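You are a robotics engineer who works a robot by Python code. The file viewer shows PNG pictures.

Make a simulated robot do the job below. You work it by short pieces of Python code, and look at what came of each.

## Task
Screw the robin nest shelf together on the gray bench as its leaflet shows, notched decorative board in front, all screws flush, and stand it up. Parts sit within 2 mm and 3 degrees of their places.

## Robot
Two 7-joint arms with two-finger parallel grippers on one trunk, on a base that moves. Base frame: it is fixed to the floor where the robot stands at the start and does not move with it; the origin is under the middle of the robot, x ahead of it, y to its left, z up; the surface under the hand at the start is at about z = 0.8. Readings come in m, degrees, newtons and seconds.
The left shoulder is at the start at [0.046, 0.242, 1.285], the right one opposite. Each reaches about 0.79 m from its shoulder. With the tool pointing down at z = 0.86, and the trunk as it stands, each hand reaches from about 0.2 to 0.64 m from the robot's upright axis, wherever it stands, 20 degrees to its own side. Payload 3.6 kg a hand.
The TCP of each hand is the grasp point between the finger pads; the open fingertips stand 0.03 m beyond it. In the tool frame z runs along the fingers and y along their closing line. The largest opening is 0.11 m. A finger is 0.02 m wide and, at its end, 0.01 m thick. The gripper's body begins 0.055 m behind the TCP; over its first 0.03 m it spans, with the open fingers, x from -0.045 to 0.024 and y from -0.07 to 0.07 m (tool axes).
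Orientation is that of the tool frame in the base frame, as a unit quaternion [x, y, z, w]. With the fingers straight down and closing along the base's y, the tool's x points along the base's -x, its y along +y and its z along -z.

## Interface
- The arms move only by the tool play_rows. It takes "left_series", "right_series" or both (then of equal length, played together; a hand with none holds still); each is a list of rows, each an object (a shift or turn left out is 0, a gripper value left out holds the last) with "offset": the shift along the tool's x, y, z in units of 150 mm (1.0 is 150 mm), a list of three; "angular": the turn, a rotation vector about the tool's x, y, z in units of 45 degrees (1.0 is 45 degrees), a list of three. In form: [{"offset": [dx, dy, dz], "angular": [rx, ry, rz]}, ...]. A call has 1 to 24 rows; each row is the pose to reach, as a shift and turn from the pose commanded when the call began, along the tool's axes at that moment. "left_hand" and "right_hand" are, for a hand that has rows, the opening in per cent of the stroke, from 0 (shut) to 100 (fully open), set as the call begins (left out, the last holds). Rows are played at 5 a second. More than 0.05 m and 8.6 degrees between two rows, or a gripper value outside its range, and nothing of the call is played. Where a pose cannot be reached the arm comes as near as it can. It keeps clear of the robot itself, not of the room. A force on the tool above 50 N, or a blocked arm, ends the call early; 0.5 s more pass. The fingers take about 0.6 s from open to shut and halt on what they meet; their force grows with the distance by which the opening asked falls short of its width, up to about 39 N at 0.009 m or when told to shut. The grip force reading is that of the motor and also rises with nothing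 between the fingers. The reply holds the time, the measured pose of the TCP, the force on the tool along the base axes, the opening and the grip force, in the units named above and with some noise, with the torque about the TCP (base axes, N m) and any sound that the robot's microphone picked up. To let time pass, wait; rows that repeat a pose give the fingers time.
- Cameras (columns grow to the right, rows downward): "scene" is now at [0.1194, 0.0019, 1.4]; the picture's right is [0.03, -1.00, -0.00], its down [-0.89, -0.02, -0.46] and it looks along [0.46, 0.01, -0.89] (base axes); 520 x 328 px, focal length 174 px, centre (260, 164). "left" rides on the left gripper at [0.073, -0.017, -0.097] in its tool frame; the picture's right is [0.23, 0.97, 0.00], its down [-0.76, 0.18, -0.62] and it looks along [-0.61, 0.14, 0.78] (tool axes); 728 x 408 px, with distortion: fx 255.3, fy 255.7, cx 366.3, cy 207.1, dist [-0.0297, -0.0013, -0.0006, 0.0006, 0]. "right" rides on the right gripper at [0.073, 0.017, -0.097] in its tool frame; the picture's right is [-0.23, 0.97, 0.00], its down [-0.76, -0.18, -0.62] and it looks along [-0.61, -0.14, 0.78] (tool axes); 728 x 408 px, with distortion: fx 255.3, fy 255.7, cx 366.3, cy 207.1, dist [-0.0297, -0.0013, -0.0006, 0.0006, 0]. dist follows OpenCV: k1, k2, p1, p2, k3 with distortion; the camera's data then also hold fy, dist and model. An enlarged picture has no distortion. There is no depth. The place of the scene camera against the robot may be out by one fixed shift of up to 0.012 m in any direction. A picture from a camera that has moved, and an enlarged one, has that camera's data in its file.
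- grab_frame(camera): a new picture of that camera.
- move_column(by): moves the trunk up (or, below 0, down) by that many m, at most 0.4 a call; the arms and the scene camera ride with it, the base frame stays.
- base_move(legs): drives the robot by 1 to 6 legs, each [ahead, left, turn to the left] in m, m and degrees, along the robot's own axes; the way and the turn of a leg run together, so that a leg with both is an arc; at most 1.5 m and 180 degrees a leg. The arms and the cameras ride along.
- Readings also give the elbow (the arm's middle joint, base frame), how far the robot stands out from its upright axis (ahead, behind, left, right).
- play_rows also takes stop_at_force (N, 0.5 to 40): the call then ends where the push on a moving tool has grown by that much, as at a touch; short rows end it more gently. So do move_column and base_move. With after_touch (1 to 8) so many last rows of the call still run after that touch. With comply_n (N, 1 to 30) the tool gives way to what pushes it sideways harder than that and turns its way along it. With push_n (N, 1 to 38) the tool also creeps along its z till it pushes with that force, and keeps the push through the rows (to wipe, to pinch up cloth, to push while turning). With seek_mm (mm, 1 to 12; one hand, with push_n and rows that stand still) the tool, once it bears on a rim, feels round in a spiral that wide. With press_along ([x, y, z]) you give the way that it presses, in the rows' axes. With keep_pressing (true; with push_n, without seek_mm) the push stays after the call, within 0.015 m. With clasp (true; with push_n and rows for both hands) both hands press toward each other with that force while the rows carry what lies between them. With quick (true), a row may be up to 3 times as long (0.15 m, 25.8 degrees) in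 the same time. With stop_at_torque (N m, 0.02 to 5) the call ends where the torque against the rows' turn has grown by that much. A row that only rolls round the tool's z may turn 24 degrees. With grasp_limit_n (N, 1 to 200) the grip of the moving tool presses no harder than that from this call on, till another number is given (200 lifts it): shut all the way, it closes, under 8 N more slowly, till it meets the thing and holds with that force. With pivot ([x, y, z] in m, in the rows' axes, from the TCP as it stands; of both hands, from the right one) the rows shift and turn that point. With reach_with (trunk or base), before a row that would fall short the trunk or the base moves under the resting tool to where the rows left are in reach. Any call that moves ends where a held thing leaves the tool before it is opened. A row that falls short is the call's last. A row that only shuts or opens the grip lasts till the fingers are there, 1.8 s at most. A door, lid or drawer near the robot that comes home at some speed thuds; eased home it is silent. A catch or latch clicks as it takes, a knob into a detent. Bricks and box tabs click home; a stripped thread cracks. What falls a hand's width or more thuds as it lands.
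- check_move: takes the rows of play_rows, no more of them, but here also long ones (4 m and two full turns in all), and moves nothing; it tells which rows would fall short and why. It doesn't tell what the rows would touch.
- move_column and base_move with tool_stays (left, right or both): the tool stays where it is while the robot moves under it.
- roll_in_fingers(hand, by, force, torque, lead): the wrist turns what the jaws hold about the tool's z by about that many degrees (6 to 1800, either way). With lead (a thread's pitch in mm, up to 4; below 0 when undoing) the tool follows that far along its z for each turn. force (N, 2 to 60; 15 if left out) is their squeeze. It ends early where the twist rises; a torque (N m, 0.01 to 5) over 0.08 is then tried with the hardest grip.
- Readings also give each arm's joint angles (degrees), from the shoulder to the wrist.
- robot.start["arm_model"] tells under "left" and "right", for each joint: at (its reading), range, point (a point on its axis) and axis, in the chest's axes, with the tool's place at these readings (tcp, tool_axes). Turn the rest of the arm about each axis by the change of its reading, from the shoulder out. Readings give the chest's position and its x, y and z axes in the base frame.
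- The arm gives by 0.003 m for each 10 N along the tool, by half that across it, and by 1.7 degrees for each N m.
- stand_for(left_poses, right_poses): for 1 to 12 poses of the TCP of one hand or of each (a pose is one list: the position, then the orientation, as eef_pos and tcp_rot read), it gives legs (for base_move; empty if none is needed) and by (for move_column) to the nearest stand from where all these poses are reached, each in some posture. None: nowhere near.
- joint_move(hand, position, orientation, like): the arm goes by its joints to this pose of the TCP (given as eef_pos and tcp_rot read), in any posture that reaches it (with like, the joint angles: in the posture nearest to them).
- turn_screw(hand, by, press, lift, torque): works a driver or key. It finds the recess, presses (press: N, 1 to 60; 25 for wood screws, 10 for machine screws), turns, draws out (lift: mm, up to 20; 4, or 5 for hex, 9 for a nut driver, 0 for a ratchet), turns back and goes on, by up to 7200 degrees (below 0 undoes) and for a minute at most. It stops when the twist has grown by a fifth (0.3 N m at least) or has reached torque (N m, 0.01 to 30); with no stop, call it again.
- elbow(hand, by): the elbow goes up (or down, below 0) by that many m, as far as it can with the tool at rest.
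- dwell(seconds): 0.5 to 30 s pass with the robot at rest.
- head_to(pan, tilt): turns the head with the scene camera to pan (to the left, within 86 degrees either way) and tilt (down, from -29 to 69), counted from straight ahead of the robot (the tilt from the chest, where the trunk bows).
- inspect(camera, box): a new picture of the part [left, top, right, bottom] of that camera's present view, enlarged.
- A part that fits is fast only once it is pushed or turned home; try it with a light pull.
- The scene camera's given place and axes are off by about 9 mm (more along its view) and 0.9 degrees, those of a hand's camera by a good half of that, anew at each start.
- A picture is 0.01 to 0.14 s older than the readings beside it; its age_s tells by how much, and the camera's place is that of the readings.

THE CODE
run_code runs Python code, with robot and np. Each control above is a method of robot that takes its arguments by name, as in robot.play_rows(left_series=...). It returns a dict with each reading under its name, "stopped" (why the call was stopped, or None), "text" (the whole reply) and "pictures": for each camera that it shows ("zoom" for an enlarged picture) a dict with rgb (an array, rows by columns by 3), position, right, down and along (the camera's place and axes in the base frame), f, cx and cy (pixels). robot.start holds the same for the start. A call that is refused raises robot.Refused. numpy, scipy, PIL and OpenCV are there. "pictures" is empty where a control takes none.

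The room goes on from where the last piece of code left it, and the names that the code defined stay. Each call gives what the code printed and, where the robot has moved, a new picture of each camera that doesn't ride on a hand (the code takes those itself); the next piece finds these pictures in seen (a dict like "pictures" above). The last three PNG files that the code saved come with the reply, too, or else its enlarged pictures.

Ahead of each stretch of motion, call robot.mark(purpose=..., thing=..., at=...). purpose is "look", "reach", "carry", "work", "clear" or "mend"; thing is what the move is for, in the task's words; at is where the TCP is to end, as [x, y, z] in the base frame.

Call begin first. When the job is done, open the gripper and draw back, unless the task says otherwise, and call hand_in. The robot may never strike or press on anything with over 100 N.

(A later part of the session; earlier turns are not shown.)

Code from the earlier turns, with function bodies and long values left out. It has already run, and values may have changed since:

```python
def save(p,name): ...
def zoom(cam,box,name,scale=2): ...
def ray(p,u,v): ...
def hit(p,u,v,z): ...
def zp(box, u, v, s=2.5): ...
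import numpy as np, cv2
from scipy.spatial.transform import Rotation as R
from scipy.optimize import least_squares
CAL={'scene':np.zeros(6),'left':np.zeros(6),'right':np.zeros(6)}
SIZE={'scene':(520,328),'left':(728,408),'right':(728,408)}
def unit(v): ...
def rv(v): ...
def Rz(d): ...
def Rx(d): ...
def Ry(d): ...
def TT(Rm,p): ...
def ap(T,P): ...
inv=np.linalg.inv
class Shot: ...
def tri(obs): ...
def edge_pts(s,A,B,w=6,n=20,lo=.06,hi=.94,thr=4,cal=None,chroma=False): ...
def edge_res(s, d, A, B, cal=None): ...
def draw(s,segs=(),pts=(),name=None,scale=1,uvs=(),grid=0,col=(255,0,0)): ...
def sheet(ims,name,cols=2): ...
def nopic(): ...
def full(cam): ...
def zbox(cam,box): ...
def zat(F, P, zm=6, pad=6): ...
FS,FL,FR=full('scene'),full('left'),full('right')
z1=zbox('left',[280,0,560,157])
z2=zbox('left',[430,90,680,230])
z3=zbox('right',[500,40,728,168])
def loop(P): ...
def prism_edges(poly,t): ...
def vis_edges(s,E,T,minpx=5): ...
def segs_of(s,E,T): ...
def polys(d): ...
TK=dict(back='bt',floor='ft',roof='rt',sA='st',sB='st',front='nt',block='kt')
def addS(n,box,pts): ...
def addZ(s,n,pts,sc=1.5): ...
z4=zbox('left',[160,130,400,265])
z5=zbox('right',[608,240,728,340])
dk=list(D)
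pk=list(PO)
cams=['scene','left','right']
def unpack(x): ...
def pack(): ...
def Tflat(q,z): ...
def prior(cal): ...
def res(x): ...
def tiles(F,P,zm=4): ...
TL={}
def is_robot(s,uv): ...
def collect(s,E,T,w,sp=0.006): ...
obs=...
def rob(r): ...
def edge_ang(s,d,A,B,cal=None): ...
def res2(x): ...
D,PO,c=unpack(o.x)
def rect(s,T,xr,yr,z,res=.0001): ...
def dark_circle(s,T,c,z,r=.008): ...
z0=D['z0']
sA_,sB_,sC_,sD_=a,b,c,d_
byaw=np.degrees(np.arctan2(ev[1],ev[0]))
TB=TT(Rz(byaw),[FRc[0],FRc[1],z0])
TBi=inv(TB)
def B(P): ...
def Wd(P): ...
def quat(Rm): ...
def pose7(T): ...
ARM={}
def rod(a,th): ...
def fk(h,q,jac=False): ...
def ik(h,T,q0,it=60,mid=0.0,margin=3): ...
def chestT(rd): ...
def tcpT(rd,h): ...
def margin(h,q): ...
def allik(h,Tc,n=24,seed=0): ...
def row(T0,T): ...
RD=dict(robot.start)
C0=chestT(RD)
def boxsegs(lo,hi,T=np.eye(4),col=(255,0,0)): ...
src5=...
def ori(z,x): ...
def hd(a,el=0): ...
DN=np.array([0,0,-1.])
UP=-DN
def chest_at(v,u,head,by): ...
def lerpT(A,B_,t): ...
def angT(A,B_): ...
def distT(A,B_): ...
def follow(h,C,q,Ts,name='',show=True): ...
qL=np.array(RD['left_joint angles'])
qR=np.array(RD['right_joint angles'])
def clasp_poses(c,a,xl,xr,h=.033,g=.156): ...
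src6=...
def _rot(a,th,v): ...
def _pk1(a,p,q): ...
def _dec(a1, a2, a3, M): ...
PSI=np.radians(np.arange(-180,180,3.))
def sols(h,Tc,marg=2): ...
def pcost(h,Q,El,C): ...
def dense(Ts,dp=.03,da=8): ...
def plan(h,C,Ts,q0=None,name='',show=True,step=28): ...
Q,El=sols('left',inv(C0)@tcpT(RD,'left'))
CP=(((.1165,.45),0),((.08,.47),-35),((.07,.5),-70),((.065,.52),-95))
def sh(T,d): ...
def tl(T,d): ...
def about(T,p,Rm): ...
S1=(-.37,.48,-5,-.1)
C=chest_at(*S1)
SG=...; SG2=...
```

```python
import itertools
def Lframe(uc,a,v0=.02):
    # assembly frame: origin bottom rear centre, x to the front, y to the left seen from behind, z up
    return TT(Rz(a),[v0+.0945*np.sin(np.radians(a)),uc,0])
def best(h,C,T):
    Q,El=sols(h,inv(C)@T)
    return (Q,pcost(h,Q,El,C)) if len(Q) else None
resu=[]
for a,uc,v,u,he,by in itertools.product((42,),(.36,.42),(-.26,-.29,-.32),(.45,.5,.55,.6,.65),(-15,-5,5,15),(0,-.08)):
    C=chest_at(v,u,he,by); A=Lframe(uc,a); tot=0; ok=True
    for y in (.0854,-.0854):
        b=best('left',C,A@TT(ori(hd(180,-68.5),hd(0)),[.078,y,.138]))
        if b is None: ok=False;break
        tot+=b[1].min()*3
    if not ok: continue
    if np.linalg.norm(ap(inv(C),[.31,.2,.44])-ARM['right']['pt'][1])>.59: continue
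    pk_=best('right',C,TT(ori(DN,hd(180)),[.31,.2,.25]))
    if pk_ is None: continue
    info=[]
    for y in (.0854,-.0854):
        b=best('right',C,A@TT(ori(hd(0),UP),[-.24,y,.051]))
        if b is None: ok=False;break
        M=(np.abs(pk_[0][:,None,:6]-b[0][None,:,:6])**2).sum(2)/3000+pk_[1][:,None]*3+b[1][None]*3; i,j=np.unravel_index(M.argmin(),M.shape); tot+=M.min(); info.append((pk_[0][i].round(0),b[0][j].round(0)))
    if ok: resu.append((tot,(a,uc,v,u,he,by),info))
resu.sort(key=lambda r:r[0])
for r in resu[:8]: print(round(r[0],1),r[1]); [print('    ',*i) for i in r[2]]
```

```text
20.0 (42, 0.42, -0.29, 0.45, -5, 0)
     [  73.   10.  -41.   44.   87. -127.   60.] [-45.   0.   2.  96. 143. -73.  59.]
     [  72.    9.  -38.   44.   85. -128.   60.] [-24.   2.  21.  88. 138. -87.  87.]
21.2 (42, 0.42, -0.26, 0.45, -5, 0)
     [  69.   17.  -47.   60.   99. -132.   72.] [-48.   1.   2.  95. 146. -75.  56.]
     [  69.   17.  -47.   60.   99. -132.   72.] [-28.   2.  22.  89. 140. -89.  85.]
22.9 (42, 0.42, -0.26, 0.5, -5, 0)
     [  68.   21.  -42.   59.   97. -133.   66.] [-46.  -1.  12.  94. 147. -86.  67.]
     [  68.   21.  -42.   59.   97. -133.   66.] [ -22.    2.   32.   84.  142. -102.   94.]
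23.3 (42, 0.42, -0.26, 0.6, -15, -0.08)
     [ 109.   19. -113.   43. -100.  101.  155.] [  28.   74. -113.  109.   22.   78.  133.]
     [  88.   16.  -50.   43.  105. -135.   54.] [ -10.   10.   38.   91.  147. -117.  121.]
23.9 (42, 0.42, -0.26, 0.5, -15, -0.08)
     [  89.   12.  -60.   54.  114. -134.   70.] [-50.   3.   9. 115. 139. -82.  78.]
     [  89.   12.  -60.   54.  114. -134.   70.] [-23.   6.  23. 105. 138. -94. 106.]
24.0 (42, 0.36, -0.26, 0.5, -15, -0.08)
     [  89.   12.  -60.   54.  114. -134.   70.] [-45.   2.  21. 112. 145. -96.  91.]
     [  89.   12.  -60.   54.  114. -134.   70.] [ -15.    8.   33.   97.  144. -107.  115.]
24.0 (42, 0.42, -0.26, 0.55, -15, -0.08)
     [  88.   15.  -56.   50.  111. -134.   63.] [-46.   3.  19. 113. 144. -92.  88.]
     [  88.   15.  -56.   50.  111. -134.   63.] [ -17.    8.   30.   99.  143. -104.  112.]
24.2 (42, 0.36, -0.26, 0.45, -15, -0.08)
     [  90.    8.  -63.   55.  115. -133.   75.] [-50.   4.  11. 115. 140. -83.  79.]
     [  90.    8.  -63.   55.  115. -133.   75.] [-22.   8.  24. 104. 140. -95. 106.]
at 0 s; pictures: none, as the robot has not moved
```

```python
src7=r'''
MOUNT={'left':[],'right':[]}
def upd(r):
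    for k,v in r.items():
        if k not in('pictures','text'): RD[k]=v
    for h in ('left','right'):
        if h+'_eef_pos' in r:
            F=full(h); CAMP[h]=F; MOUNT[h].append(inv(tcpT(RD,h))@TT(F.R,F.t))
    return r
CAMP={}
def mount(h):
    M=np.array(MOUNT[h]); return TT(R.from_matrix(M[:,:3,:3]).mean().as_matrix(),M[:,:3,3].mean(0))
def tcp(h):
    # measured TCP in the bench frame
    if len(MOUNT[h])<12: return TBi@tcpT(RD,h)
    return TBi@TT(CAMP[h].R,CAMP[h].t)@inv(mount(h))
def chest(): return TBi@chestT(RD)
def base():
    x,y,a=RD['robot x, y, heading']; return TBi@TT(Rz(a),[x,y,0])
def yaw(T): return np.degrees(np.arctan2(T[1,0],T[0,0]))
def jq(h): return np.array(RD[h+'_joint angles'])
def status(hs=('left','right')):
    for h in hs:
        T=tcp(h); print(h[0],'p',T[:3,3].round(4),'z',T[:3,2].round(3),'x',T[:3,0].round(3),'F',(TBi[:3,:3]@RD[h+'_wrist_force']).round(1),'M',(TBi[:3,:3]@RD[h+'_moment']).round(2),'gap',RD[h+'_finger_gap'],RD[h+'_finger_force'],'q',jq(h).round(0).astype(int))
def do(name,quiet=False,**kw):
    r=getattr(robot,name)(**kw); upd(r)
    extra=[l for l in r['text'].split('\n') if not any(l.startswith(k) for k in KEYS)]
    if r['stopped'] or (extra and not quiet): print('['+name+']','t=%.1f'%RD['time_s'],'STOP:' if r['stopped'] else '',r['stopped'] or '',' | '.join(extra))
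    return r
KEYS=('time_s','left_','right_','trunk travel','robot x','stands out','chest','head pan')
def smooth(Ts,v,w,rnd):
    # dense path in row units, corners rounded over rnd rows
    P=[Ts[0]]; 
    for A,B_ in zip(Ts[:-1],Ts[1:]):
        n=max(1,int(np.ceil(max(distT(A,B_)/v,angT(A,B_)/w)*10))); P+=[lerpT(A,B_,i/n) for i in range(1,n+1)]
    if rnd and len(Ts)>2:
        Q=[]; N=len(P); A=np.array(P)
        for i in range(N):
            k=min(int(rnd*10),i,N-1-i); M=A[i-k:i+k+1].mean(0); U,_,V=np.linalg.svd(M[:3,:3]); Q.append(TT(U@V,M[:3,3]))
        P=Q
    return P
def sample(P,n,ease=1.5):
    t=(np.arange(n*20)+.5)/20; vel=np.minimum(1,np.minimum(t,n-t)/ease) if ease else np.ones(len(t)); s=np.cumsum(vel)/vel.sum(); out=[]
    for x in s[19::20]*(len(P)-1):
        i=min(int(x),len(P)-2); out.append(lerpT(P[i],P[i+1],x-i))
    return out
def mkpaths(left,right,v,w,rnd,n=None):
    PP={h:smooth([tcp(h)]+list(Ts),v,w,rnd) for h,Ts in(('left',left),('right',right)) if Ts is not None}
    n=n or max(2,int(np.ceil(max(len(P)-1 for P in PP.values())/10+1.5)))
    return {h:sample(P,n) for h,P in PP.items()}
def chk(left=None,right=None,v=.04,w=7.6,rnd=1.2):
    S=mkpaths(left,right,v,w,rnd); kw={}
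    for h,P in S.items():
        idx=np.unique(np.linspace(0,len(P)-1,min(24,len(P))).round().astype(int)); kw[h+'_series']=[row(tcp(h),P[i]) for i in idx]
    t=robot.check_move(**kw)['text']; return t
def go(left=None,right=None,lh=None,rh=None,v=.04,w=7.6,rnd=1.2,hold=0,n=None,check=True,**kw):
    if check:
        t=chk(left,right,v,w,rnd)
        if 'every row is in reach' not in t: raise RuntimeError(t)
    S=mkpaths(left,right,v,w,rnd,n); S={h:P+[P[-1]]*hold for h,P in S.items()}; N=len(next(iter(S.values()))); nc=-(-N//24); cuts=np.linspace(0,N,nc+1).round().astype(int)
    ref={h:tcp(h) for h in S}
    for a,b in zip(cuts[:-1],cuts[1:]):
        k=dict(kw)
        for h,P in S.items(): k[h+'_series']=[row(ref[h],T) for T in P[a:b]]; ref[h]=P[b-1]
        if lh is not None: k['left_hand']=lh
        if rh is not None: k['right_hand']=rh
        if b<N:
            r=robot.play_rows(**k)
            if r['stopped']: upd(r); print('STOP',r['stopped']); return r
        else: r=do('play_rows',**k)
    return r
def grip(h,pc,n=1,**kw): return do('play_rows',**{h+'_series':[{'offset':[0,0,0],'angular':[0,0,0]}]*n,h+'_hand':pc},**kw)
def mark(p,thing,T):
    P=T[:3,3] if np.ndim(T)==2 else T; robot.mark(purpose=p,thing=thing,at=ap(TB,P).round(3).tolist())
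def leg(A,B_):
    # one leg (an arc) from base pose A to B_ (4x4)
    d=inv(A)@B_; th=np.radians(yaw(d)); p=d[:2,3]
    if abs(th)>1e-3:
        V=np.array([[np.sin(th),np.cos(th)-1],[1-np.cos(th),np.sin(th)]])/th; p=np.linalg.solve(V,p)
    return [round(float(p[0]),4),round(float(p[1]),4),round(float(np.degrees(th)),2)]
def BT(v,u,a): return TT(Rz(a),[v,u,-z0])
def jm(h,T,like):
    Tw=TB@T; return do('joint_move',hand=h,position=Tw[:3,3].round(4).tolist(),orientation=quat(Tw[:3,:3]),like=[float(x) for x in like])
'''
open('mot.py','w').write(src7); exec(src7)
upd(robot.start)
Tb=BT(-.37,.48,-5); lg=leg(base(),Tb); print(lg)
mark('reach','back board',[.1165,.61,.1])
r=do('base_move',legs=[lg]); print(r['text'])
r=do('move_column',by=-.1); status(); print(base()[:3,3],yaw(base())); print(inv(base())@chest())
```

```text
[-0.1214, 0.166, -15.38]
time_s: 1.9
left_eef_pos: [0.3026, 0.0788, 1.1285]
left_tcp_rot: [0.133, 0.991, 0.001, -0.001]
left_wrist_force: [0.3, -1.1, -0.1]
left_moment: [-0.02, 0.0, -0.01]
left_finger_gap: 0.1101
left_finger_force: 0.0
left_joint angles: [109.1, 13.6, -101.1, 98.8, 132.8, -96.6, 112.0]
left_elbow: [0.3153, 0.3652, 1.3582]
right_eef_pos: [-0.0487, -0.4154, 1.065]
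right_tcp_rot: [0.134, 0.991, -0.001, 0.0]
right_wrist_force: [0.0, -0.4, -1.1]
right_moment: [-0.01, 0.0, 0.0]
right_finger_gap: 0.11
right_finger_force: 0.2
right_joint angles: [73.8, 7.7, 84.5, 118.6, 53.9, 135.3, 6.2]
right_elbow: [0.1412, -0.2111, 1.1823]
trunk travel left (down, up): [-0.4, 0.363]
robot x, y, heading: [-0.095, 0.1792, -15.4]
stands out: [0.469, 0.309, 0.344, 0.632]
chest position: [-0.0721, 0.1731, 1.2858]
chest axes: [[0.9614, -0.2648, -0.0744], [0.2656, 0.9641, 0.0009], [0.0715, -0.0206, 0.9972]]
head pan, tilt: [1.6, 62.7]
l p [0.0392 0.4529 0.2403] z [ 0.002  0.    -1.   ] x [-0.996  0.084 -0.002] F [-0.1 -0.5  0.1] M [-0.01  0.01  0.  ] gap 0.1101 0.1 q [ 122   12 -109  105  134  -85  110]
r p [-0.2156 -0.0961  0.1761] z [ 0.002 -0.002 -1.   ] x [-0.996  0.088 -0.002] F [-0.4 -1.1 -1.3] M [ 0.01 -0.02 -0.01] gap 0.11 0.1 q [ 80  10  87 121  55 131   3]
[-0.3677  0.4798 -0.789 ] -5.022206134782626
[[ 0.9892 -0.0006  0.1469  0.0495]
 [ 0.0006  1.     -0.      0.0018]
 [-0.1469  0.0001  0.9892  1.1872]
 [ 0.      0.      0.      1.    ]]
at 4 s; pictures: scene
```

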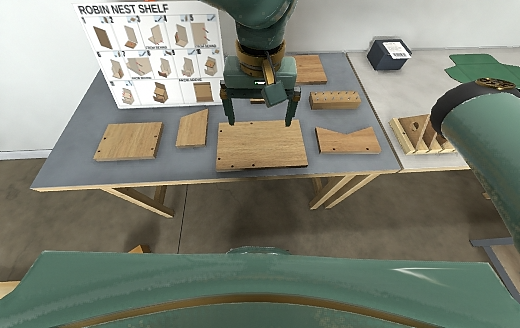

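```python
src8=r'''
STN={0:np.zeros(3),1:np.zeros(3)}; CUR=[1]
def toB(s,st):
    if not hasattr(s,'st'): s.tw,s.Rw=s.t,s.R; s.t=ap(TBi,s.t); s.R=TBi[:3,:3]@s.R; s.st=st
    return s
def _pose(s,cal=None):
    c=(cal or CAL)[s.cam]; t,Rm=s.t+s.R@c[:3],s.R@rv(c[3:])
    if cal and ('st',s.st) in cal:
        d=cal[('st',s.st)]; Q=rv([0,0,d[2]]); return Q@t+[d[0],d[1],0],Q@Rm
    return t,Rm
Shot.pose=_pose
def full(cam):
    r=robot.grab_frame(camera=cam); return toB(Shot(cam,r['pictures'][cam]),CUR[0])
def zbox(cam,box):
    W,H=SIZE[cam]; b=[int(round(x)) for x in box]; b=[max(0,b[0]),max(0,b[1]),min(W,b[2]),min(H,b[3])]
    r=robot.inspect(camera=cam,box=b); return toB(Shot(cam,r['pictures']['zoom']),CUR[0])
def upd(r):
    for k,v in r.items():
        if k not in('pictures','text'): RD[k]=v
    for h in ('left','right'):
        if h+'_eef_pos' in r:
            F=full(h); CAMP[h]=F; MOUNT[h].append(inv(tcpT(RD,h))@TT(F.Rw,F.tw))
    return r
def tcp(h):
    if len(MOUNT[h])<12: return TBi@tcpT(RD,h)
    return TT(CAMP[h].R,CAMP[h].t)@inv(mount(h))
def chest_at(v,u,head,by):
    pit=max(0,4.2-42*by); return TT(Rz(head),[v,u,-z0])@TT(Ry(pit),[.337*np.sin(np.radians(pit)),0,1.2866+by])
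'''
open('mot.py','a').write(src8); exec(src8)
for s in [FS,FL,FR,z1,z2,z3,z4,z5,sA_,sB_,sC_,sD_,CAMP['left'],CAMP['right']]+sum(TL.values(),[]): toB(s,1 if s in CAMP.values() else 0)
PO={n:np.r_[B(np.r_[PO[n][:2],z0])[:2],PO[n][2]-byaw] for n in pk}; D['z0']=0.
print(PO)
OBS=[(s,n,k,dd) for s,n,k,dd,uv in obs]
def gather(names,camsl,w=5,zm=dict(scene=6,left=4,right=4),show=False):
    pl=polys(D); out=[]; ims=[]
    for c in camsl:
        F=full(c); t,Rm=F.pose()
        for n in names:
            T=Tflat(PO[n],D['z0']); P=ap(T,[np.r_[q,z] for q in pl[n] for z in (0,D[TK[n]])])
            if ((P-t)@Rm[:,2]).min()<.04: continue
            E=prism_edges(pl[n],D[TK[n]])
            for s in tiles(F,P,zm[c]):
                o_=collect(s,E,T,w); out+=[(s,n,k,d_) for k,d_,uv in o_]
                if o_: ims.append((s,n,[q for x in o_ for q in x[2]]))
    return out,ims
new,ims=gather(pk,cams,w=9); print(len(new),len(ims))
pl=polys(D)
sel=[i for i in ims if i[1] in('back','front')]; sel=[sel[0],sel[len(sel)//3],sel[2*len(sel)//3],sel[-1]]
sheet([draw(s,segs_of(s,prism_edges(pl[n],D[TK[n]]),Tflat(PO[n],0)),uvs=uv) for s,n,uv in sel],'z1.png')
sheet([full('left').rgb,full('right').rgb],'z2.png')
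```

```text
{'back': array([  0.1169,   0.5963, -90.0612]), 'floor': array([  0.5132,   0.3242, -90.1208]), 'roof': array([ 0.0833,  0.8964, -0.0182]), 'sA': array([0.1213, 0.6391, 0.9063]), 'sB': array([ 0.3159,  0.3819, -0.719 ]), 'front': array([ 0.0651,  0.1526, -2.8212]), 'block': array([ 0.2714,  0.0577, -0.9328])}
104 29
at 4 s; pictures: z1.png, z2.png
```

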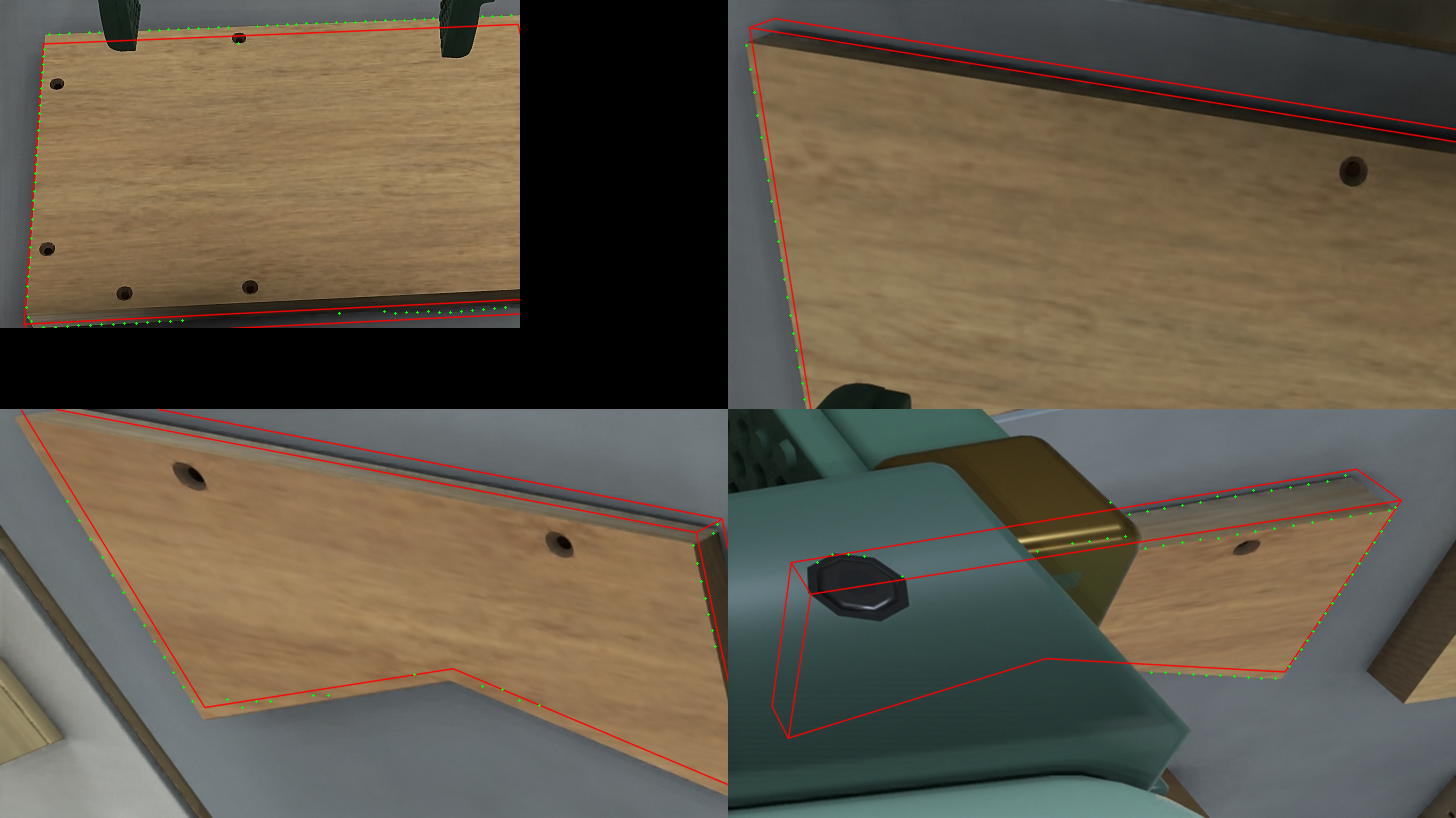

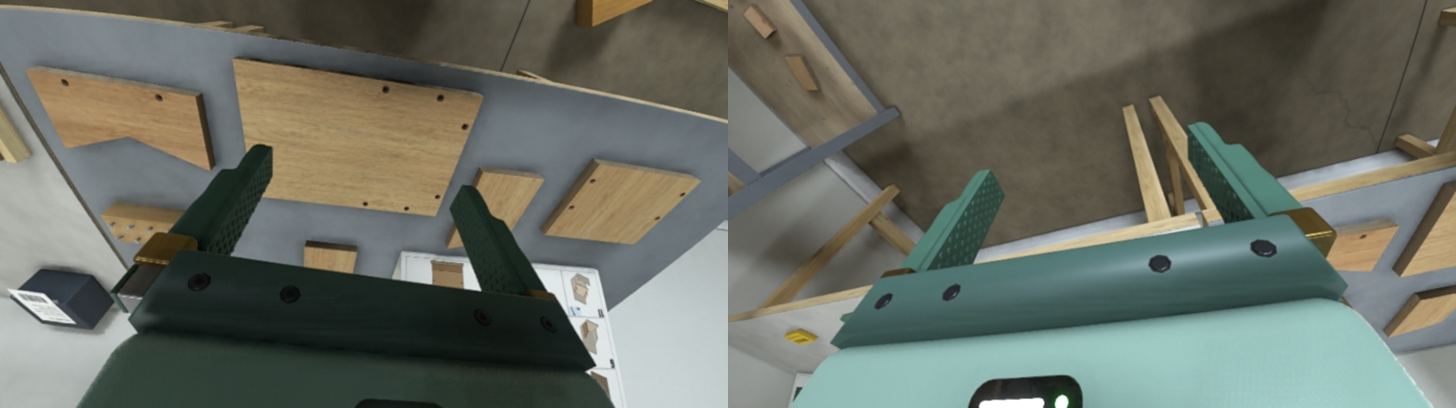

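```python
src9=r'''
def hand_boxes(h,T=None,gap=None):
    T=tcp(h) if T is None else T; g=(RD[h+'_finger_gap'] if gap is None else gap)/2; sy=-1 if h=='left' else 1
    return [(T,[-.047,-.075,-.115],[.027,.075,-.052]),(T,[-.013,g-.003,-.06],[.013,g+.02,.033]),(T,[-.013,-g-.02,-.06],[.013,-g+.003,.033]),(T,[-.045,-.045,-.24],[.045,.045,-.11])]
def occl(c,P,boxes,eps=.001):
    hid=np.zeros(len(P),bool)
    for T,lo,hi in boxes:
        Ti=inv(T); o=ap(Ti,c); d=ap(Ti,P)-o; d[np.abs(d)<1e-9]=1e-9; a=(np.array(lo)-o)/d; b=(np.array(hi)-o)/d
        t0=np.minimum(a,b).max(1); t1=np.maximum(a,b).min(1); hid|=(t0<t1)&(t1>0)&(t0<1-eps/np.linalg.norm(d,axis=1))
    return hid
def collect(s,E,T,w,sp=0.006,boxes=(),green=True,m0=.004,only=None):
    out=[]; c,Rm=s.pose()
    for k,a,b in vis_edges(s,E,T):
        if only is not None and k not in only: continue
        A,B_=ap(T,E[k][0]),ap(T,E[k][1]); L=np.linalg.norm(A-B_); sc=0.017*s.f/np.linalg.norm((A+B_)/2-c)
        if min(a,b)>0 and min(a,b)*sc<w+2: continue
        if max(a,b)*sc<w+2: continue
        m=min(.3,m0/L); n=max(3,int(L/sp)); uv=edge_pts(s,A,B_,w=w,n=n,lo=m,hi=1-m,thr=3)
        if len(uv) and green: uv=uv[~is_robot(s,uv)]
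        if len(uv) and len(boxes):
            D_=s.norm(uv)@Rm.T; e=unit(B_-A); nn=np.cross(np.cross(D_,e),e); P=c+D_*(((A-c)@nn.T)/(D_*nn).sum(1))[:,None]; uv=uv[~occl(c,P,boxes)]
        if len(uv)>=2: out.append((k,s.norm(uv),uv))
    return out
def is_robot(s,uv):
    q=np.clip(uv.astype(int),4,np.array(s.rgb.shape[1::-1])-5); out=[]
    for u,v in q:
        c=s.rgb[v-4:v+5,u-4:u+5].reshape(-1,3).astype(float); out.append(np.mean((c[:,1]>c[:,0]*1.2+3)&(c[:,1]>c[:,2]))>.08)
    return np.array(out,bool)
'''
open('vis.py','a').write(src9); exec(src9)
def BA(OBS,fixd=(),extra=None,nfev=12,stp=(.004,.004,.003)):
    global D,PO
    dks=[k for k in dk if k not in fixd]; pks=sorted({o[1] for o in OBS}); sts=sorted({o[0].st for o in OBS}-{0})
    x0=np.r_[[D[k] for k in dks],np.concatenate([PO[n] for n in pks]),np.concatenate([CAL[c] for c in cams]),np.concatenate([CAL.get(('st',i),np.zeros(3)) for i in sts]+[[]])]
    views={}; edges={}; vi=[]; ei=[]
    for s,n,k,dd in OBS:
        key=(s.cam,s.st,s.t.round(5).tobytes(),s.R.round(4).tobytes()); a=views.setdefault(key,(len(views),s))[0]; b=edges.setdefault((n,k),len(edges)); vi+=[a]*len(dd); ei+=[b]*len(dd)
    DD=np.concatenate([o[3] for o in OBS]); vi=np.array(vi); ei=np.array(ei)
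    def unp(x):
        d=dict(D); d.update(zip(dks,x)); i=len(dks); po=dict(PO); cal=dict(CAL)
        for n in pks: po[n]=x[i:i+3]; i+=3
        for c in cams: cal[c]=x[i:i+6]; i+=6
        for j in sts: cal[('st',j)]=x[i:i+3]; i+=3
        return d,po,cal
    def raw(d,po,cal):
        pl=polys(d); EE={n:prism_edges(pl[n.split('#')[0]],d[TK[n.split('#')[0]]]) for n in pks}
        AB=np.array([ap(Tflat(po[n],d['z0']),np.array(EE[n][k][:2])) for (n,k) in edges]); ps=[s.pose(cal) for a,s in views.values()]
        t=np.array([p[0] for p in ps])[vi]; Rm=np.array([p[1] for p in ps])[vi]; n=np.cross(AB[ei,0]-t,AB[ei,1]-t); n/=np.linalg.norm(n,axis=1)[:,None]
        return np.einsum('nij,nj,ni->n',Rm,DD,n)
    for sg in (.003,.001,.0006):
        def f(x):
            d,po,cal=unp(x); return np.r_[rob(raw(d,po,cal)/sg)*.5,prior(cal),np.concatenate([cal[('st',j)]/stp for j in sts]+[[]]),extra(d,po,cal) if extra else []]
        o=least_squares(f,x0,x_scale='jac',max_nfev=nfev); x0=o.x
    D,PO,cal=unp(x0); CAL.update(cal); r=raw(D,PO,CAL)
    print('n',len(r),'med mrad %.2f'%(np.median(np.abs(r))*1e3),{f'{s.cam[0]}{s.st}_{a}':round(float(np.median(np.abs(r[vi==a])))*1e3,2) for a,s in views.values()})
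def showcal():
    print({k:round(float(v)*1e3,1) for k,v in D.items()}); print({k:(v*1e3).round(1).tolist() for k,v in CAL.items()})
def recollect(ims,w):
    pl=polys(D); out=[]; bx=hand_boxes('left')+hand_boxes('right')
    for s,n,_ in ims: out+=[(s,n,k,d_) for k,d_,uv in collect(s,prism_edges(pl[n.split('#')[0]],D[TK[n.split('#')[0]]]),Tflat(PO[n],D['z0']),w,boxes=bx)]
    return out
CAL[('st',1)]=np.array([-.004,0,0])
BA(OBS+recollect(ims,9)); showcal()
n1=recollect(ims,4); BA(OBS+n1); showcal()
sheet([draw(s,segs_of(s,prism_edges(polys(D)[n],D[TK[n]]),Tflat(PO[n],D['z0']))) for s,n,uv in sel],'z1.png')
```

```text
n 3848 med mrad 0.14 {'s0_0': 0.17, 'l0_1': 0.06, 'r0_2': 0.12, 's1_3': 0.49, 'l1_4': 0.15, 'r1_5': 2.88}
{'bW': 183.8, 'bH': 282.9, 'fW': 181.9, 'fD': 171.9, 'rW': 183.3, 'rD': 138.8, 'sH': 158.1, 'sh': 120.8, 'sD': 93.9, 'nW': 196.4, 'nH': 101.8, 'nh': 67.2, 'kD': 59.5, 'kL': 178.6, 'bt': 17.3, 'ft': 17.1, 'rt': 17.4, 'st': 17.0, 'nt': 16.9, 'kt': 33.8, 'z0': 11.1}
{'scene': [0.9, -0.5, 7.0, 8.0, 9.8, 5.3], 'left': [-5.5, -4.7, -4.2, 3.9, -7.2, 8.9], 'right': [7.0, 1.5, 1.1, 1.6, -16.8, 3.8], ('st', 1): [0.9, -0.1, -3.9]}
n 4539 med mrad 0.13 {'s0_0': 0.18, 'l0_1': 0.07, 'r0_2': 0.12, 's1_3': 0.12, 'l1_4': 0.48, 'r1_5': 0.81}
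{'bW': 183.4, 'bH': 282.7, 'fW': 182.5, 'fD': 172.5, 'rW': 183.2, 'rD': 138.8, 'sH': 158.1, 'sh': 120.8, 'sD': 93.9, 'nW': 196.3, 'nH': 101.6, 'nh': 67.0, 'kD': 59.6, 'kL': 178.6, 'bt': 17.3, 'ft': 17.1, 'rt': 17.4, 'st': 17.0, 'nt': 17.0, 'kt': 33.7, 'z0': 12.1}
{'scene': [-0.4, -1.5, 6.8, 9.0, 11.5, 7.2], 'left': [-4.9, -4.7, -4.7, 0.4, -9.1, 9.9], 'right': [7.9, 1.6, 0.5, 1.2, -17.7, 6.0], ('st', 1): [0.7, -0.1, 0.0]}
at 4 s; pictures: z1.png
```

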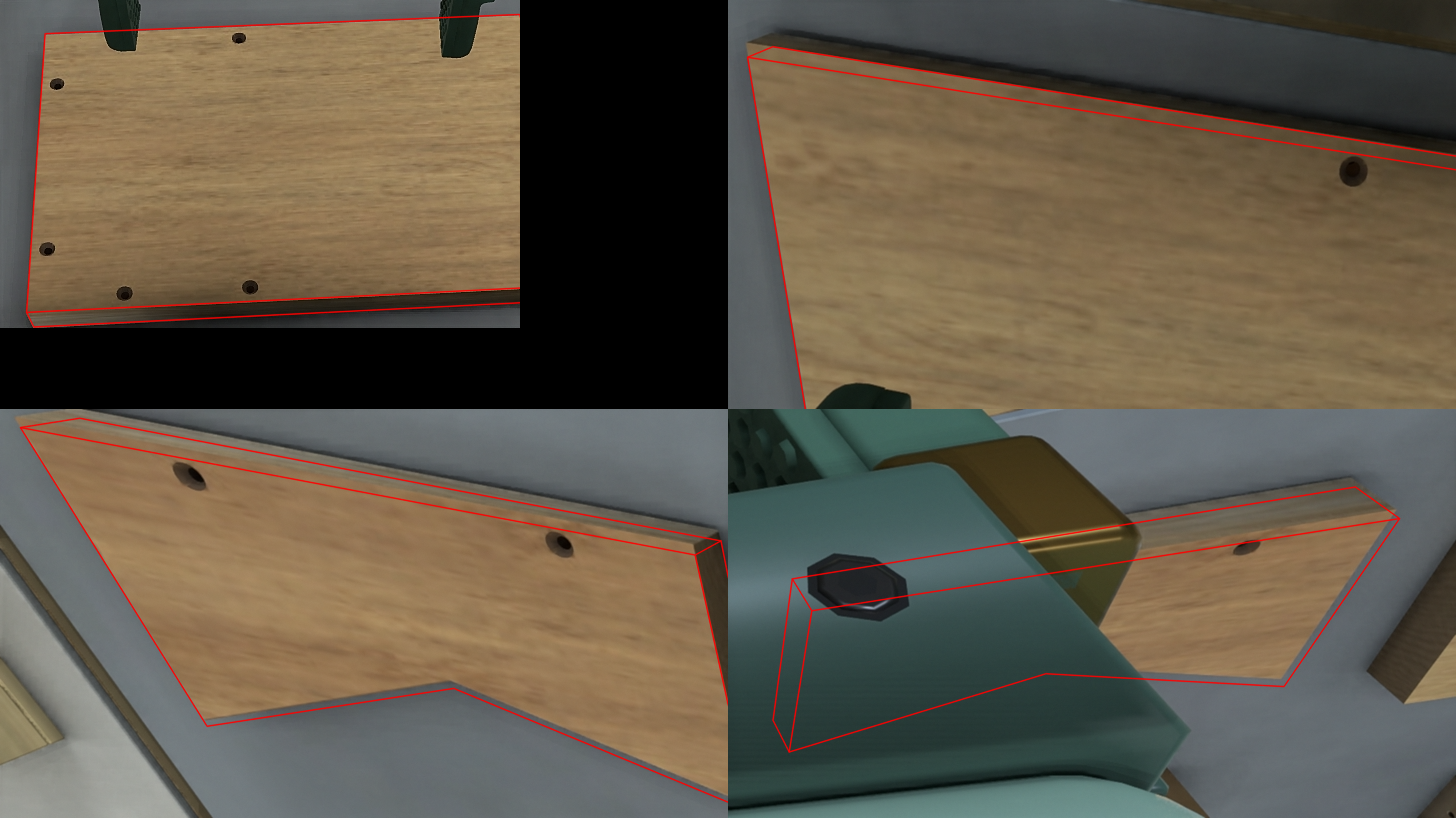

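```python
src10=r'''
def collect(s,E,T,w,sp=0.006,boxes=(),green=True,m0=.004,only=None,sil=False,cal=None):
    out=[]; c,Rm=s.pose(cal)
    for k,a,b in vis_edges(s,E,T):
        if only is not None and k not in only: continue
        A,B_=ap(T,E[k][0]),ap(T,E[k][1]); L=np.linalg.norm(A-B_); sc=0.017*s.f/np.linalg.norm((A+B_)/2-c)
        if sil:
            if min(a,b)>0.0: continue
        else:
            if min(a,b)>0 and min(a,b)*sc<w+2: continue
            if max(a,b)*sc<w+2: continue
        m=min(.3,m0/L); n=max(3,int(L/sp)); uv=edge_pts(s,A,B_,w=w,n=n,lo=m,hi=1-m,thr=3,cal=cal,chroma=sil)
        if len(uv) and green: uv=uv[~is_robot(s,uv)]
        if len(uv) and len(boxes):
            D_=s.norm(uv)@Rm.T; e=unit(B_-A); nn=np.cross(np.cross(D_,e),e); P=c+D_*(((A-c)@nn.T)/(D_*nn).sum(1))[:,None]; uv=uv[~occl(c,P,boxes)]
        if len(uv)>=2: out.append((k,s.norm(uv),uv))
    return out
def part(n,d=None):
    d=d or D; b=n.split('#')[0]; return prism_edges(polys(d)[b],d[TK[b]])
def viewfit(ims,sched=((22,1),(10,1),(4,0),(3,0)),boxes=None,verbose=True):
    # ims: (shot,part name) from one camera at one pose; frees the camera's pose
    cam=ims[0][0].cam; cal=dict(CAL); c0=CAL[cam].copy(); bx=hand_boxes('left')+hand_boxes('right') if boxes is None else boxes
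    for w,sil in sched:
        ob=[]
        for s,n in ims:
            E=part(n); T=Tflat(PO[n],D['z0']); ob+=[(s,n,k,d_,ap(T,np.array(E[k][:2]))) for k,d_,uv in collect(s,E,T,w,boxes=bx,sil=sil,cal=cal)]
        if not ob: return []
        sg=max(.0005,w/3/ims[0][0].f)
        def raw(x):
            c=dict(cal); c[cam]=x; return np.concatenate([edge_ang(s,d_,*AB,c) for s,n,k,d_,AB in ob])
        o=least_squares(lambda x:np.r_[rob(raw(x)/sg),(x-c0)/[.005,.005,.005,.01,.01,.01]],cal[cam],x_scale=.001); cal[cam]=o.x
    r=raw(o.x)
    if verbose: print(cam,len(r),'med %.2f'%(np.median(np.abs(r))*1e3),'inl %.2f'%np.mean(np.abs(r)<.001),(o.x*1e3).round(1))
    return [o_[:4] for o_ in ob]
'''
open('vis.py','a').write(src10); exec(src10)
n1=[]
for c in cams: n1+=viewfit([(s,n) for s,n,_ in ims if s.cam==c])
BA(OBS+n1); showcal()
sheet([draw(s,segs_of(s,part(n),Tflat(PO[n],D['z0']))) for s,n,uv in sel],'z1.png')
```

```text
scene 1136 med 0.09 inl 0.95 [-0.3 -1.1  7.1  9.9 11.2  7.3]
left 988 med 0.14 inl 0.98 [-5.5 -0.9 -2.5  4.5 -9.6 12.2]
right 30 med 0.05 inl 1.00 [  8.2   3.4   0.8  -1.2 -17.1   9.7]
n 4960 med mrad 0.21 {'s0_0': 0.26, 'l0_1': 0.16, 'r0_2': 0.14, 's1_3': 0.25, 'l1_4': 0.21, 'r1_5': 1.27}
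{'bW': 184.0, 'bH': 283.5, 'fW': 184.4, 'fD': 172.2, 'rW': 184.3, 'rD': 139.6, 'sH': 159.2, 'sh': 121.9, 'sD': 94.3, 'nW': 196.7, 'nH': 102.1, 'nh': 67.3, 'kD': 59.6, 'kL': 179.0, 'bt': 17.6, 'ft': 17.5, 'rt': 17.3, 'st': 17.1, 'nt': 17.2, 'kt': 34.0, 'z0': 8.1}
{'scene': [3.1, 6.4, 8.8, 16.8, 6.3, 1.6], 'left': [-6.5, -4.4, -2.0, 5.4, -4.2, 6.8], 'right': [5.7, 1.6, -0.2, -1.2, -20.0, 0.2], ('st', 1): [0.6, -0.4, -1.9]}
at 4 s; pictures: z1.png
```

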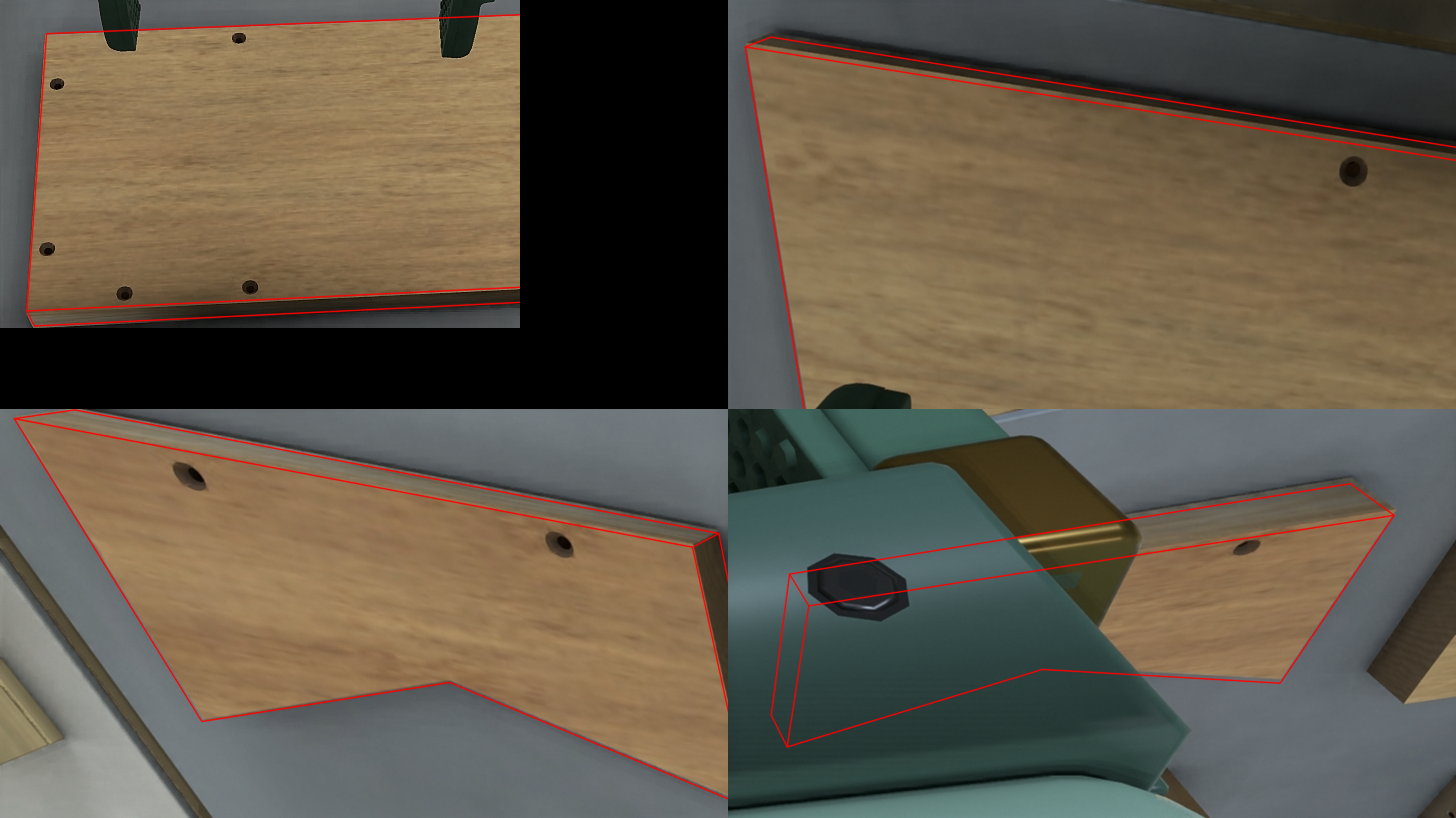

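```python
BA(OBS+n1,nfev=60,stp=(.01,.01,.01)); showcal()
def percam(OBS):
    g={}
    for s,n,k,dd in OBS: g.setdefault((s.cam,s.st,s.t.round(5).tobytes()),[]).append((s,dd,ap(Tflat(PO[n],D['z0']),np.array(part(n)[k][:2]))))
    for key,ob in g.items():
        cam=key[0]
        def f(x):
            c=dict(CAL); c[cam]=x; return np.r_[rob(np.concatenate([edge_ang(s,d_,*AB,c) for s,d_,AB in ob])/.0005),(x-CAL[cam])/.01]
        o=least_squares(f,CAL[cam],x_scale=.001); s=ob[0][0]; d=o.x-CAL[cam]
        print(cam,key[1],len(o.fun),'dpos(bench)',(s.R@d[:3]*1e3).round(1),'drot',(s.R@d[3:]*1e3).round(1),'med %.2f'%(np.median(np.abs(o.fun))*.5))
percam(OBS+n1); nopic()
for h in MOUNT: print(np.array([np.r_[M[:3,3]*1e3,R.from_matrix(M[:3,:3]).as_rotvec()*1e3] for M in MOUNT[h]]).round(1))
```

```text
n 4960 med mrad 0.21 {'s0_0': 0.26, 'l0_1': 0.15, 'r0_2': 0.14, 's1_3': 0.25, 'l1_4': 0.2, 'r1_5': 1.28}
{'bW': 184.0, 'bH': 283.4, 'fW': 184.4, 'fD': 172.2, 'rW': 184.2, 'rD': 139.5, 'sH': 159.2, 'sh': 121.9, 'sD': 94.3, 'nW': 196.7, 'nH': 102.1, 'nh': 67.3, 'kD': 59.6, 'kL': 179.0, 'bt': 17.6, 'ft': 17.5, 'rt': 17.3, 'st': 17.1, 'nt': 17.2, 'kt': 34.0, 'z0': 8.1}
{'scene': [3.1, 6.4, 8.8, 16.9, 6.4, 1.6], 'left': [-6.5, -4.5, -2.0, 5.3, -4.3, 6.8], 'right': [5.7, 1.6, -0.2, -1.2, -20.0, 0.3], ('st', 1): [0.6, -0.4, -2.0]}
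scene 0 1132 dpos(bench) [1.2 1.3 1.8] drot [-1.8  2.6 -1.3] med 0.21
left 0 1183 dpos(bench) [-1.5 -0.3 -0.5] drot [ 0.7 -3.4  0.4] med 0.09
right 0 509 dpos(bench) [-0.1  0.2 -0.3] drot [ 0.  -0.4 -0.2] med 0.15
scene 1 1142 dpos(bench) [ 1.5 -0.2  1.4] drot [0.2 3.8 0.5] med 0.19
left 1 994 dpos(bench) [-0.6 -0.  -0.5] drot [-0.1 -2.5 -0.3] med 0.15
right 1 36 dpos(bench) [ 1.6 -1.4  0.4] drot [ 0.4 -3.4  0.2] med 0.05
[[  73.5  -16.5  -94.8 -568.  -451.9 1289.8]
 [  74.7  -17.   -97.5 -567.6 -450.2 1287.2]
 [  74.1  -15.7  -96.8 -567.2 -450.7 1287.4]]
[[  71.5   16.2  -97.  -478.9 -603.3 1723.3]
 [  71.8   16.4  -96.6 -477.6 -601.7 1725.8]
 [  73.    15.6  -99.2 -475.4 -602.7 1723. ]]
at 4 s; pictures: n.png
```

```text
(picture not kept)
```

```python
src11=r'''
def vkey(s): return (s.cam,s.st,s.t.round(5).tobytes())
def linefit(dd,tol=.0006):
    if len(dd)<3: return None
    best=None; rs=np.random.RandomState(0)
    for _ in range(40):
        i,j=rs.choice(len(dd),2,replace=False); n=np.cross(dd[i],dd[j]); L=np.linalg.norm(n)
        if L<1e-4: continue
        m=np.abs(dd@n/L)<tol
        if best is None or m.sum()>best.sum(): best=m
    if best is None or best.sum()<max(3,.5*len(dd)): return None
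    d=dd[best]; U,S_,V=np.linalg.svd(d); n,e,c=V[2],V[1],V[0]*np.sign(V[0]@d[0]); a=np.arctan2(d@e,d@c); m,sd=a.mean(),a.std()
    return np.array([c*np.cos(m+k*sd)+e*np.sin(m+k*sd) for k in(-1,1)]),len(d)
def compress(OB):
    g={}
    for s,n,k,dd in OB: g.setdefault((vkey(s),n,k),[s,[]])[1].append(dd)
    out=[]
    for (vk,n,k),(s,l) in g.items():
        r=linefit(np.concatenate(l))
        if r: out.append((s,n,k,r[0],min(1,np.sqrt(r[1]/12))))
    return out
VP={}
def BA2(CO,fixd=(),extra=None,stp=(.003,.003,.003),vp=(.0005,.001),verbose=True,sg=.00025):
    global D,PO
    dks=[k for k in dk if k not in fixd]; pks=sorted({o[1] for o in CO}); sts=sorted({o[0].st for o in CO}-{0}); views={}; edges={}; vi=[]; ei=[]
    for s,n,k,dd,w in CO:
        a=views.setdefault(vkey(s),(len(views),s))[0]; b=edges.setdefault((n,k),len(edges)); vi+=[a]*2; ei+=[b]*2
    DD=np.concatenate([o[3] for o in CO]); vi=np.array(vi); ei=np.array(ei); wt=np.repeat([o[4] for o in CO],2)
    x0=np.r_[[D[k] for k in dks],np.concatenate([PO[n] for n in pks]),np.concatenate([CAL[c] for c in cams]),np.concatenate([CAL.get(('st',i),np.zeros(3)) for i in sts]+[[]]),np.concatenate([VP.get(k,np.zeros(6)) for k in views])]
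    def unp(x):
        d=dict(D); d.update(zip(dks,x)); i=len(dks); po=dict(PO); cal=dict(CAL)
        for n in pks: po[n]=x[i:i+3]; i+=3
        for c in cams: cal[c]=x[i:i+6]; i+=6
        for j in sts: cal[('st',j)]=x[i:i+3]; i+=3
        return d,po,cal,x[i:].reshape(-1,6)
    ec={}
    def raw(d,po,cal,V):
        key=tuple(d.values())
        if key not in ec:
            if len(ec)>50: ec.clear()
            EE={n:part(n,d) for n in pks}; ec[key]=np.array([EE[n][k][:2] for n,k in edges])
        TS={n:Tflat(po[n],d['z0']) for n in pks}; Tm=np.array([TS[n] for n,k in edges]); AB=np.einsum('eij,ekj->eki',Tm[:,:3,:3],ec[key])+Tm[:,None,:3,3]
        ps=[s.pose(cal) for a,s in views.values()]
        t=(np.array([p[0] for p in ps])+V[:,:3])[vi]; Rm=(R.from_rotvec(V[:,3:]).as_matrix()@np.array([p[1] for p in ps]))[vi]; n=np.cross(AB[ei,0]-t,AB[ei,1]-t); n/=np.linalg.norm(n,axis=1)[:,None]
        return np.einsum('nij,nj,ni->n',Rm,DD,n)
    for g in (4*sg,sg):
        def f(x):
            d,po,cal,V=unp(x); return np.r_[rob(raw(d,po,cal,V)/g/2)*2*wt,prior(cal),np.concatenate([cal[('st',j)]/stp for j in sts]+[[]]),(V/np.repeat(vp,3)).ravel(),extra(d,po,cal) if extra else []]
        o=least_squares(f,x0,x_scale='jac',max_nfev=25); x0=o.x
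    D,PO,cal,V=unp(x0); CAL.update(cal); r=raw(D,PO,CAL,V); sd=np.sqrt(np.diag(np.linalg.pinv(o.jac.T@o.jac)))
    for k,(a,s) in views.items():
        VP[k]=V[a]
        if verbose: print(f'{s.cam[0]}{s.st}',(vi==a).sum()//2,'med %.2f'%(np.median(np.abs(r[vi==a]))*1e3),(V[a]*1e3).round(1))
    i=len(dks)+3*len(pks); print('sd',{k:round(sd[dks.index(k)]*1e3,2) for k in('bW','z0') if k in dks},(sd[i:i+18]*1e3).round(1))
'''
open('vis.py','a').write(src11); exec(src11)
CO=compress(OBS+n1); print(len(CO))
BA2(CO); showcal(); nopic()
```

```text
192
s0 42 med 0.07 [ 0.7 -0.   0.6  0.3 -0.6 -0.5]
l0 38 med 0.07 [-0.5 -0.1  0.4  0.3 -1.   0.6]
r0 28 med 0.14 [-0.2  0.1 -0.1 -0.7  0.5  0.4]
s1 48 med 0.06 [-0.6  0.2 -0.6 -0.2  0.5  0.5]
l1 33 med 0.07 [ 0.3 -0.1 -0.4  0.   1.1 -0.7]
r1 3 med 0.05 [ 0.3 -0.1  0.1  0.1 -0.5 -0.6]
sd {'bW': np.float64(0.72), 'z0': np.float64(2.53)} [2.3 2.2 2.3 0.9 1.7 2.7 2.2 2.1 2.1 0.9 2.  2.4 2.4 2.2 2.2 1.1 2.1 2.5]
{'bW': 186.2, 'bH': 286.8, 'fW': 185.3, 'fD': 174.5, 'rW': 186.4, 'rD': 141.0, 'sH': 160.7, 'sh': 122.8, 'sD': 95.5, 'nW': 198.8, 'nH': 103.1, 'nh': 68.0, 'kD': 60.4, 'kL': 181.0, 'bt': 17.6, 'ft': 17.2, 'rt': 17.6, 'st': 17.1, 'nt': 17.3, 'kt': 34.1, 'z0': 6.0}
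{'scene': [-0.7, 3.2, 3.1, 10.7, 3.8, -3.5], 'left': [-1.5, -4.3, -3.7, 1.5, -1.1, 1.9], 'right': [3.6, 4.0, 2.7, 0.0, -12.2, -2.2], ('st', 1): [-0.7, -0.6, -0.9]}
at 4 s; pictures: n.png
```

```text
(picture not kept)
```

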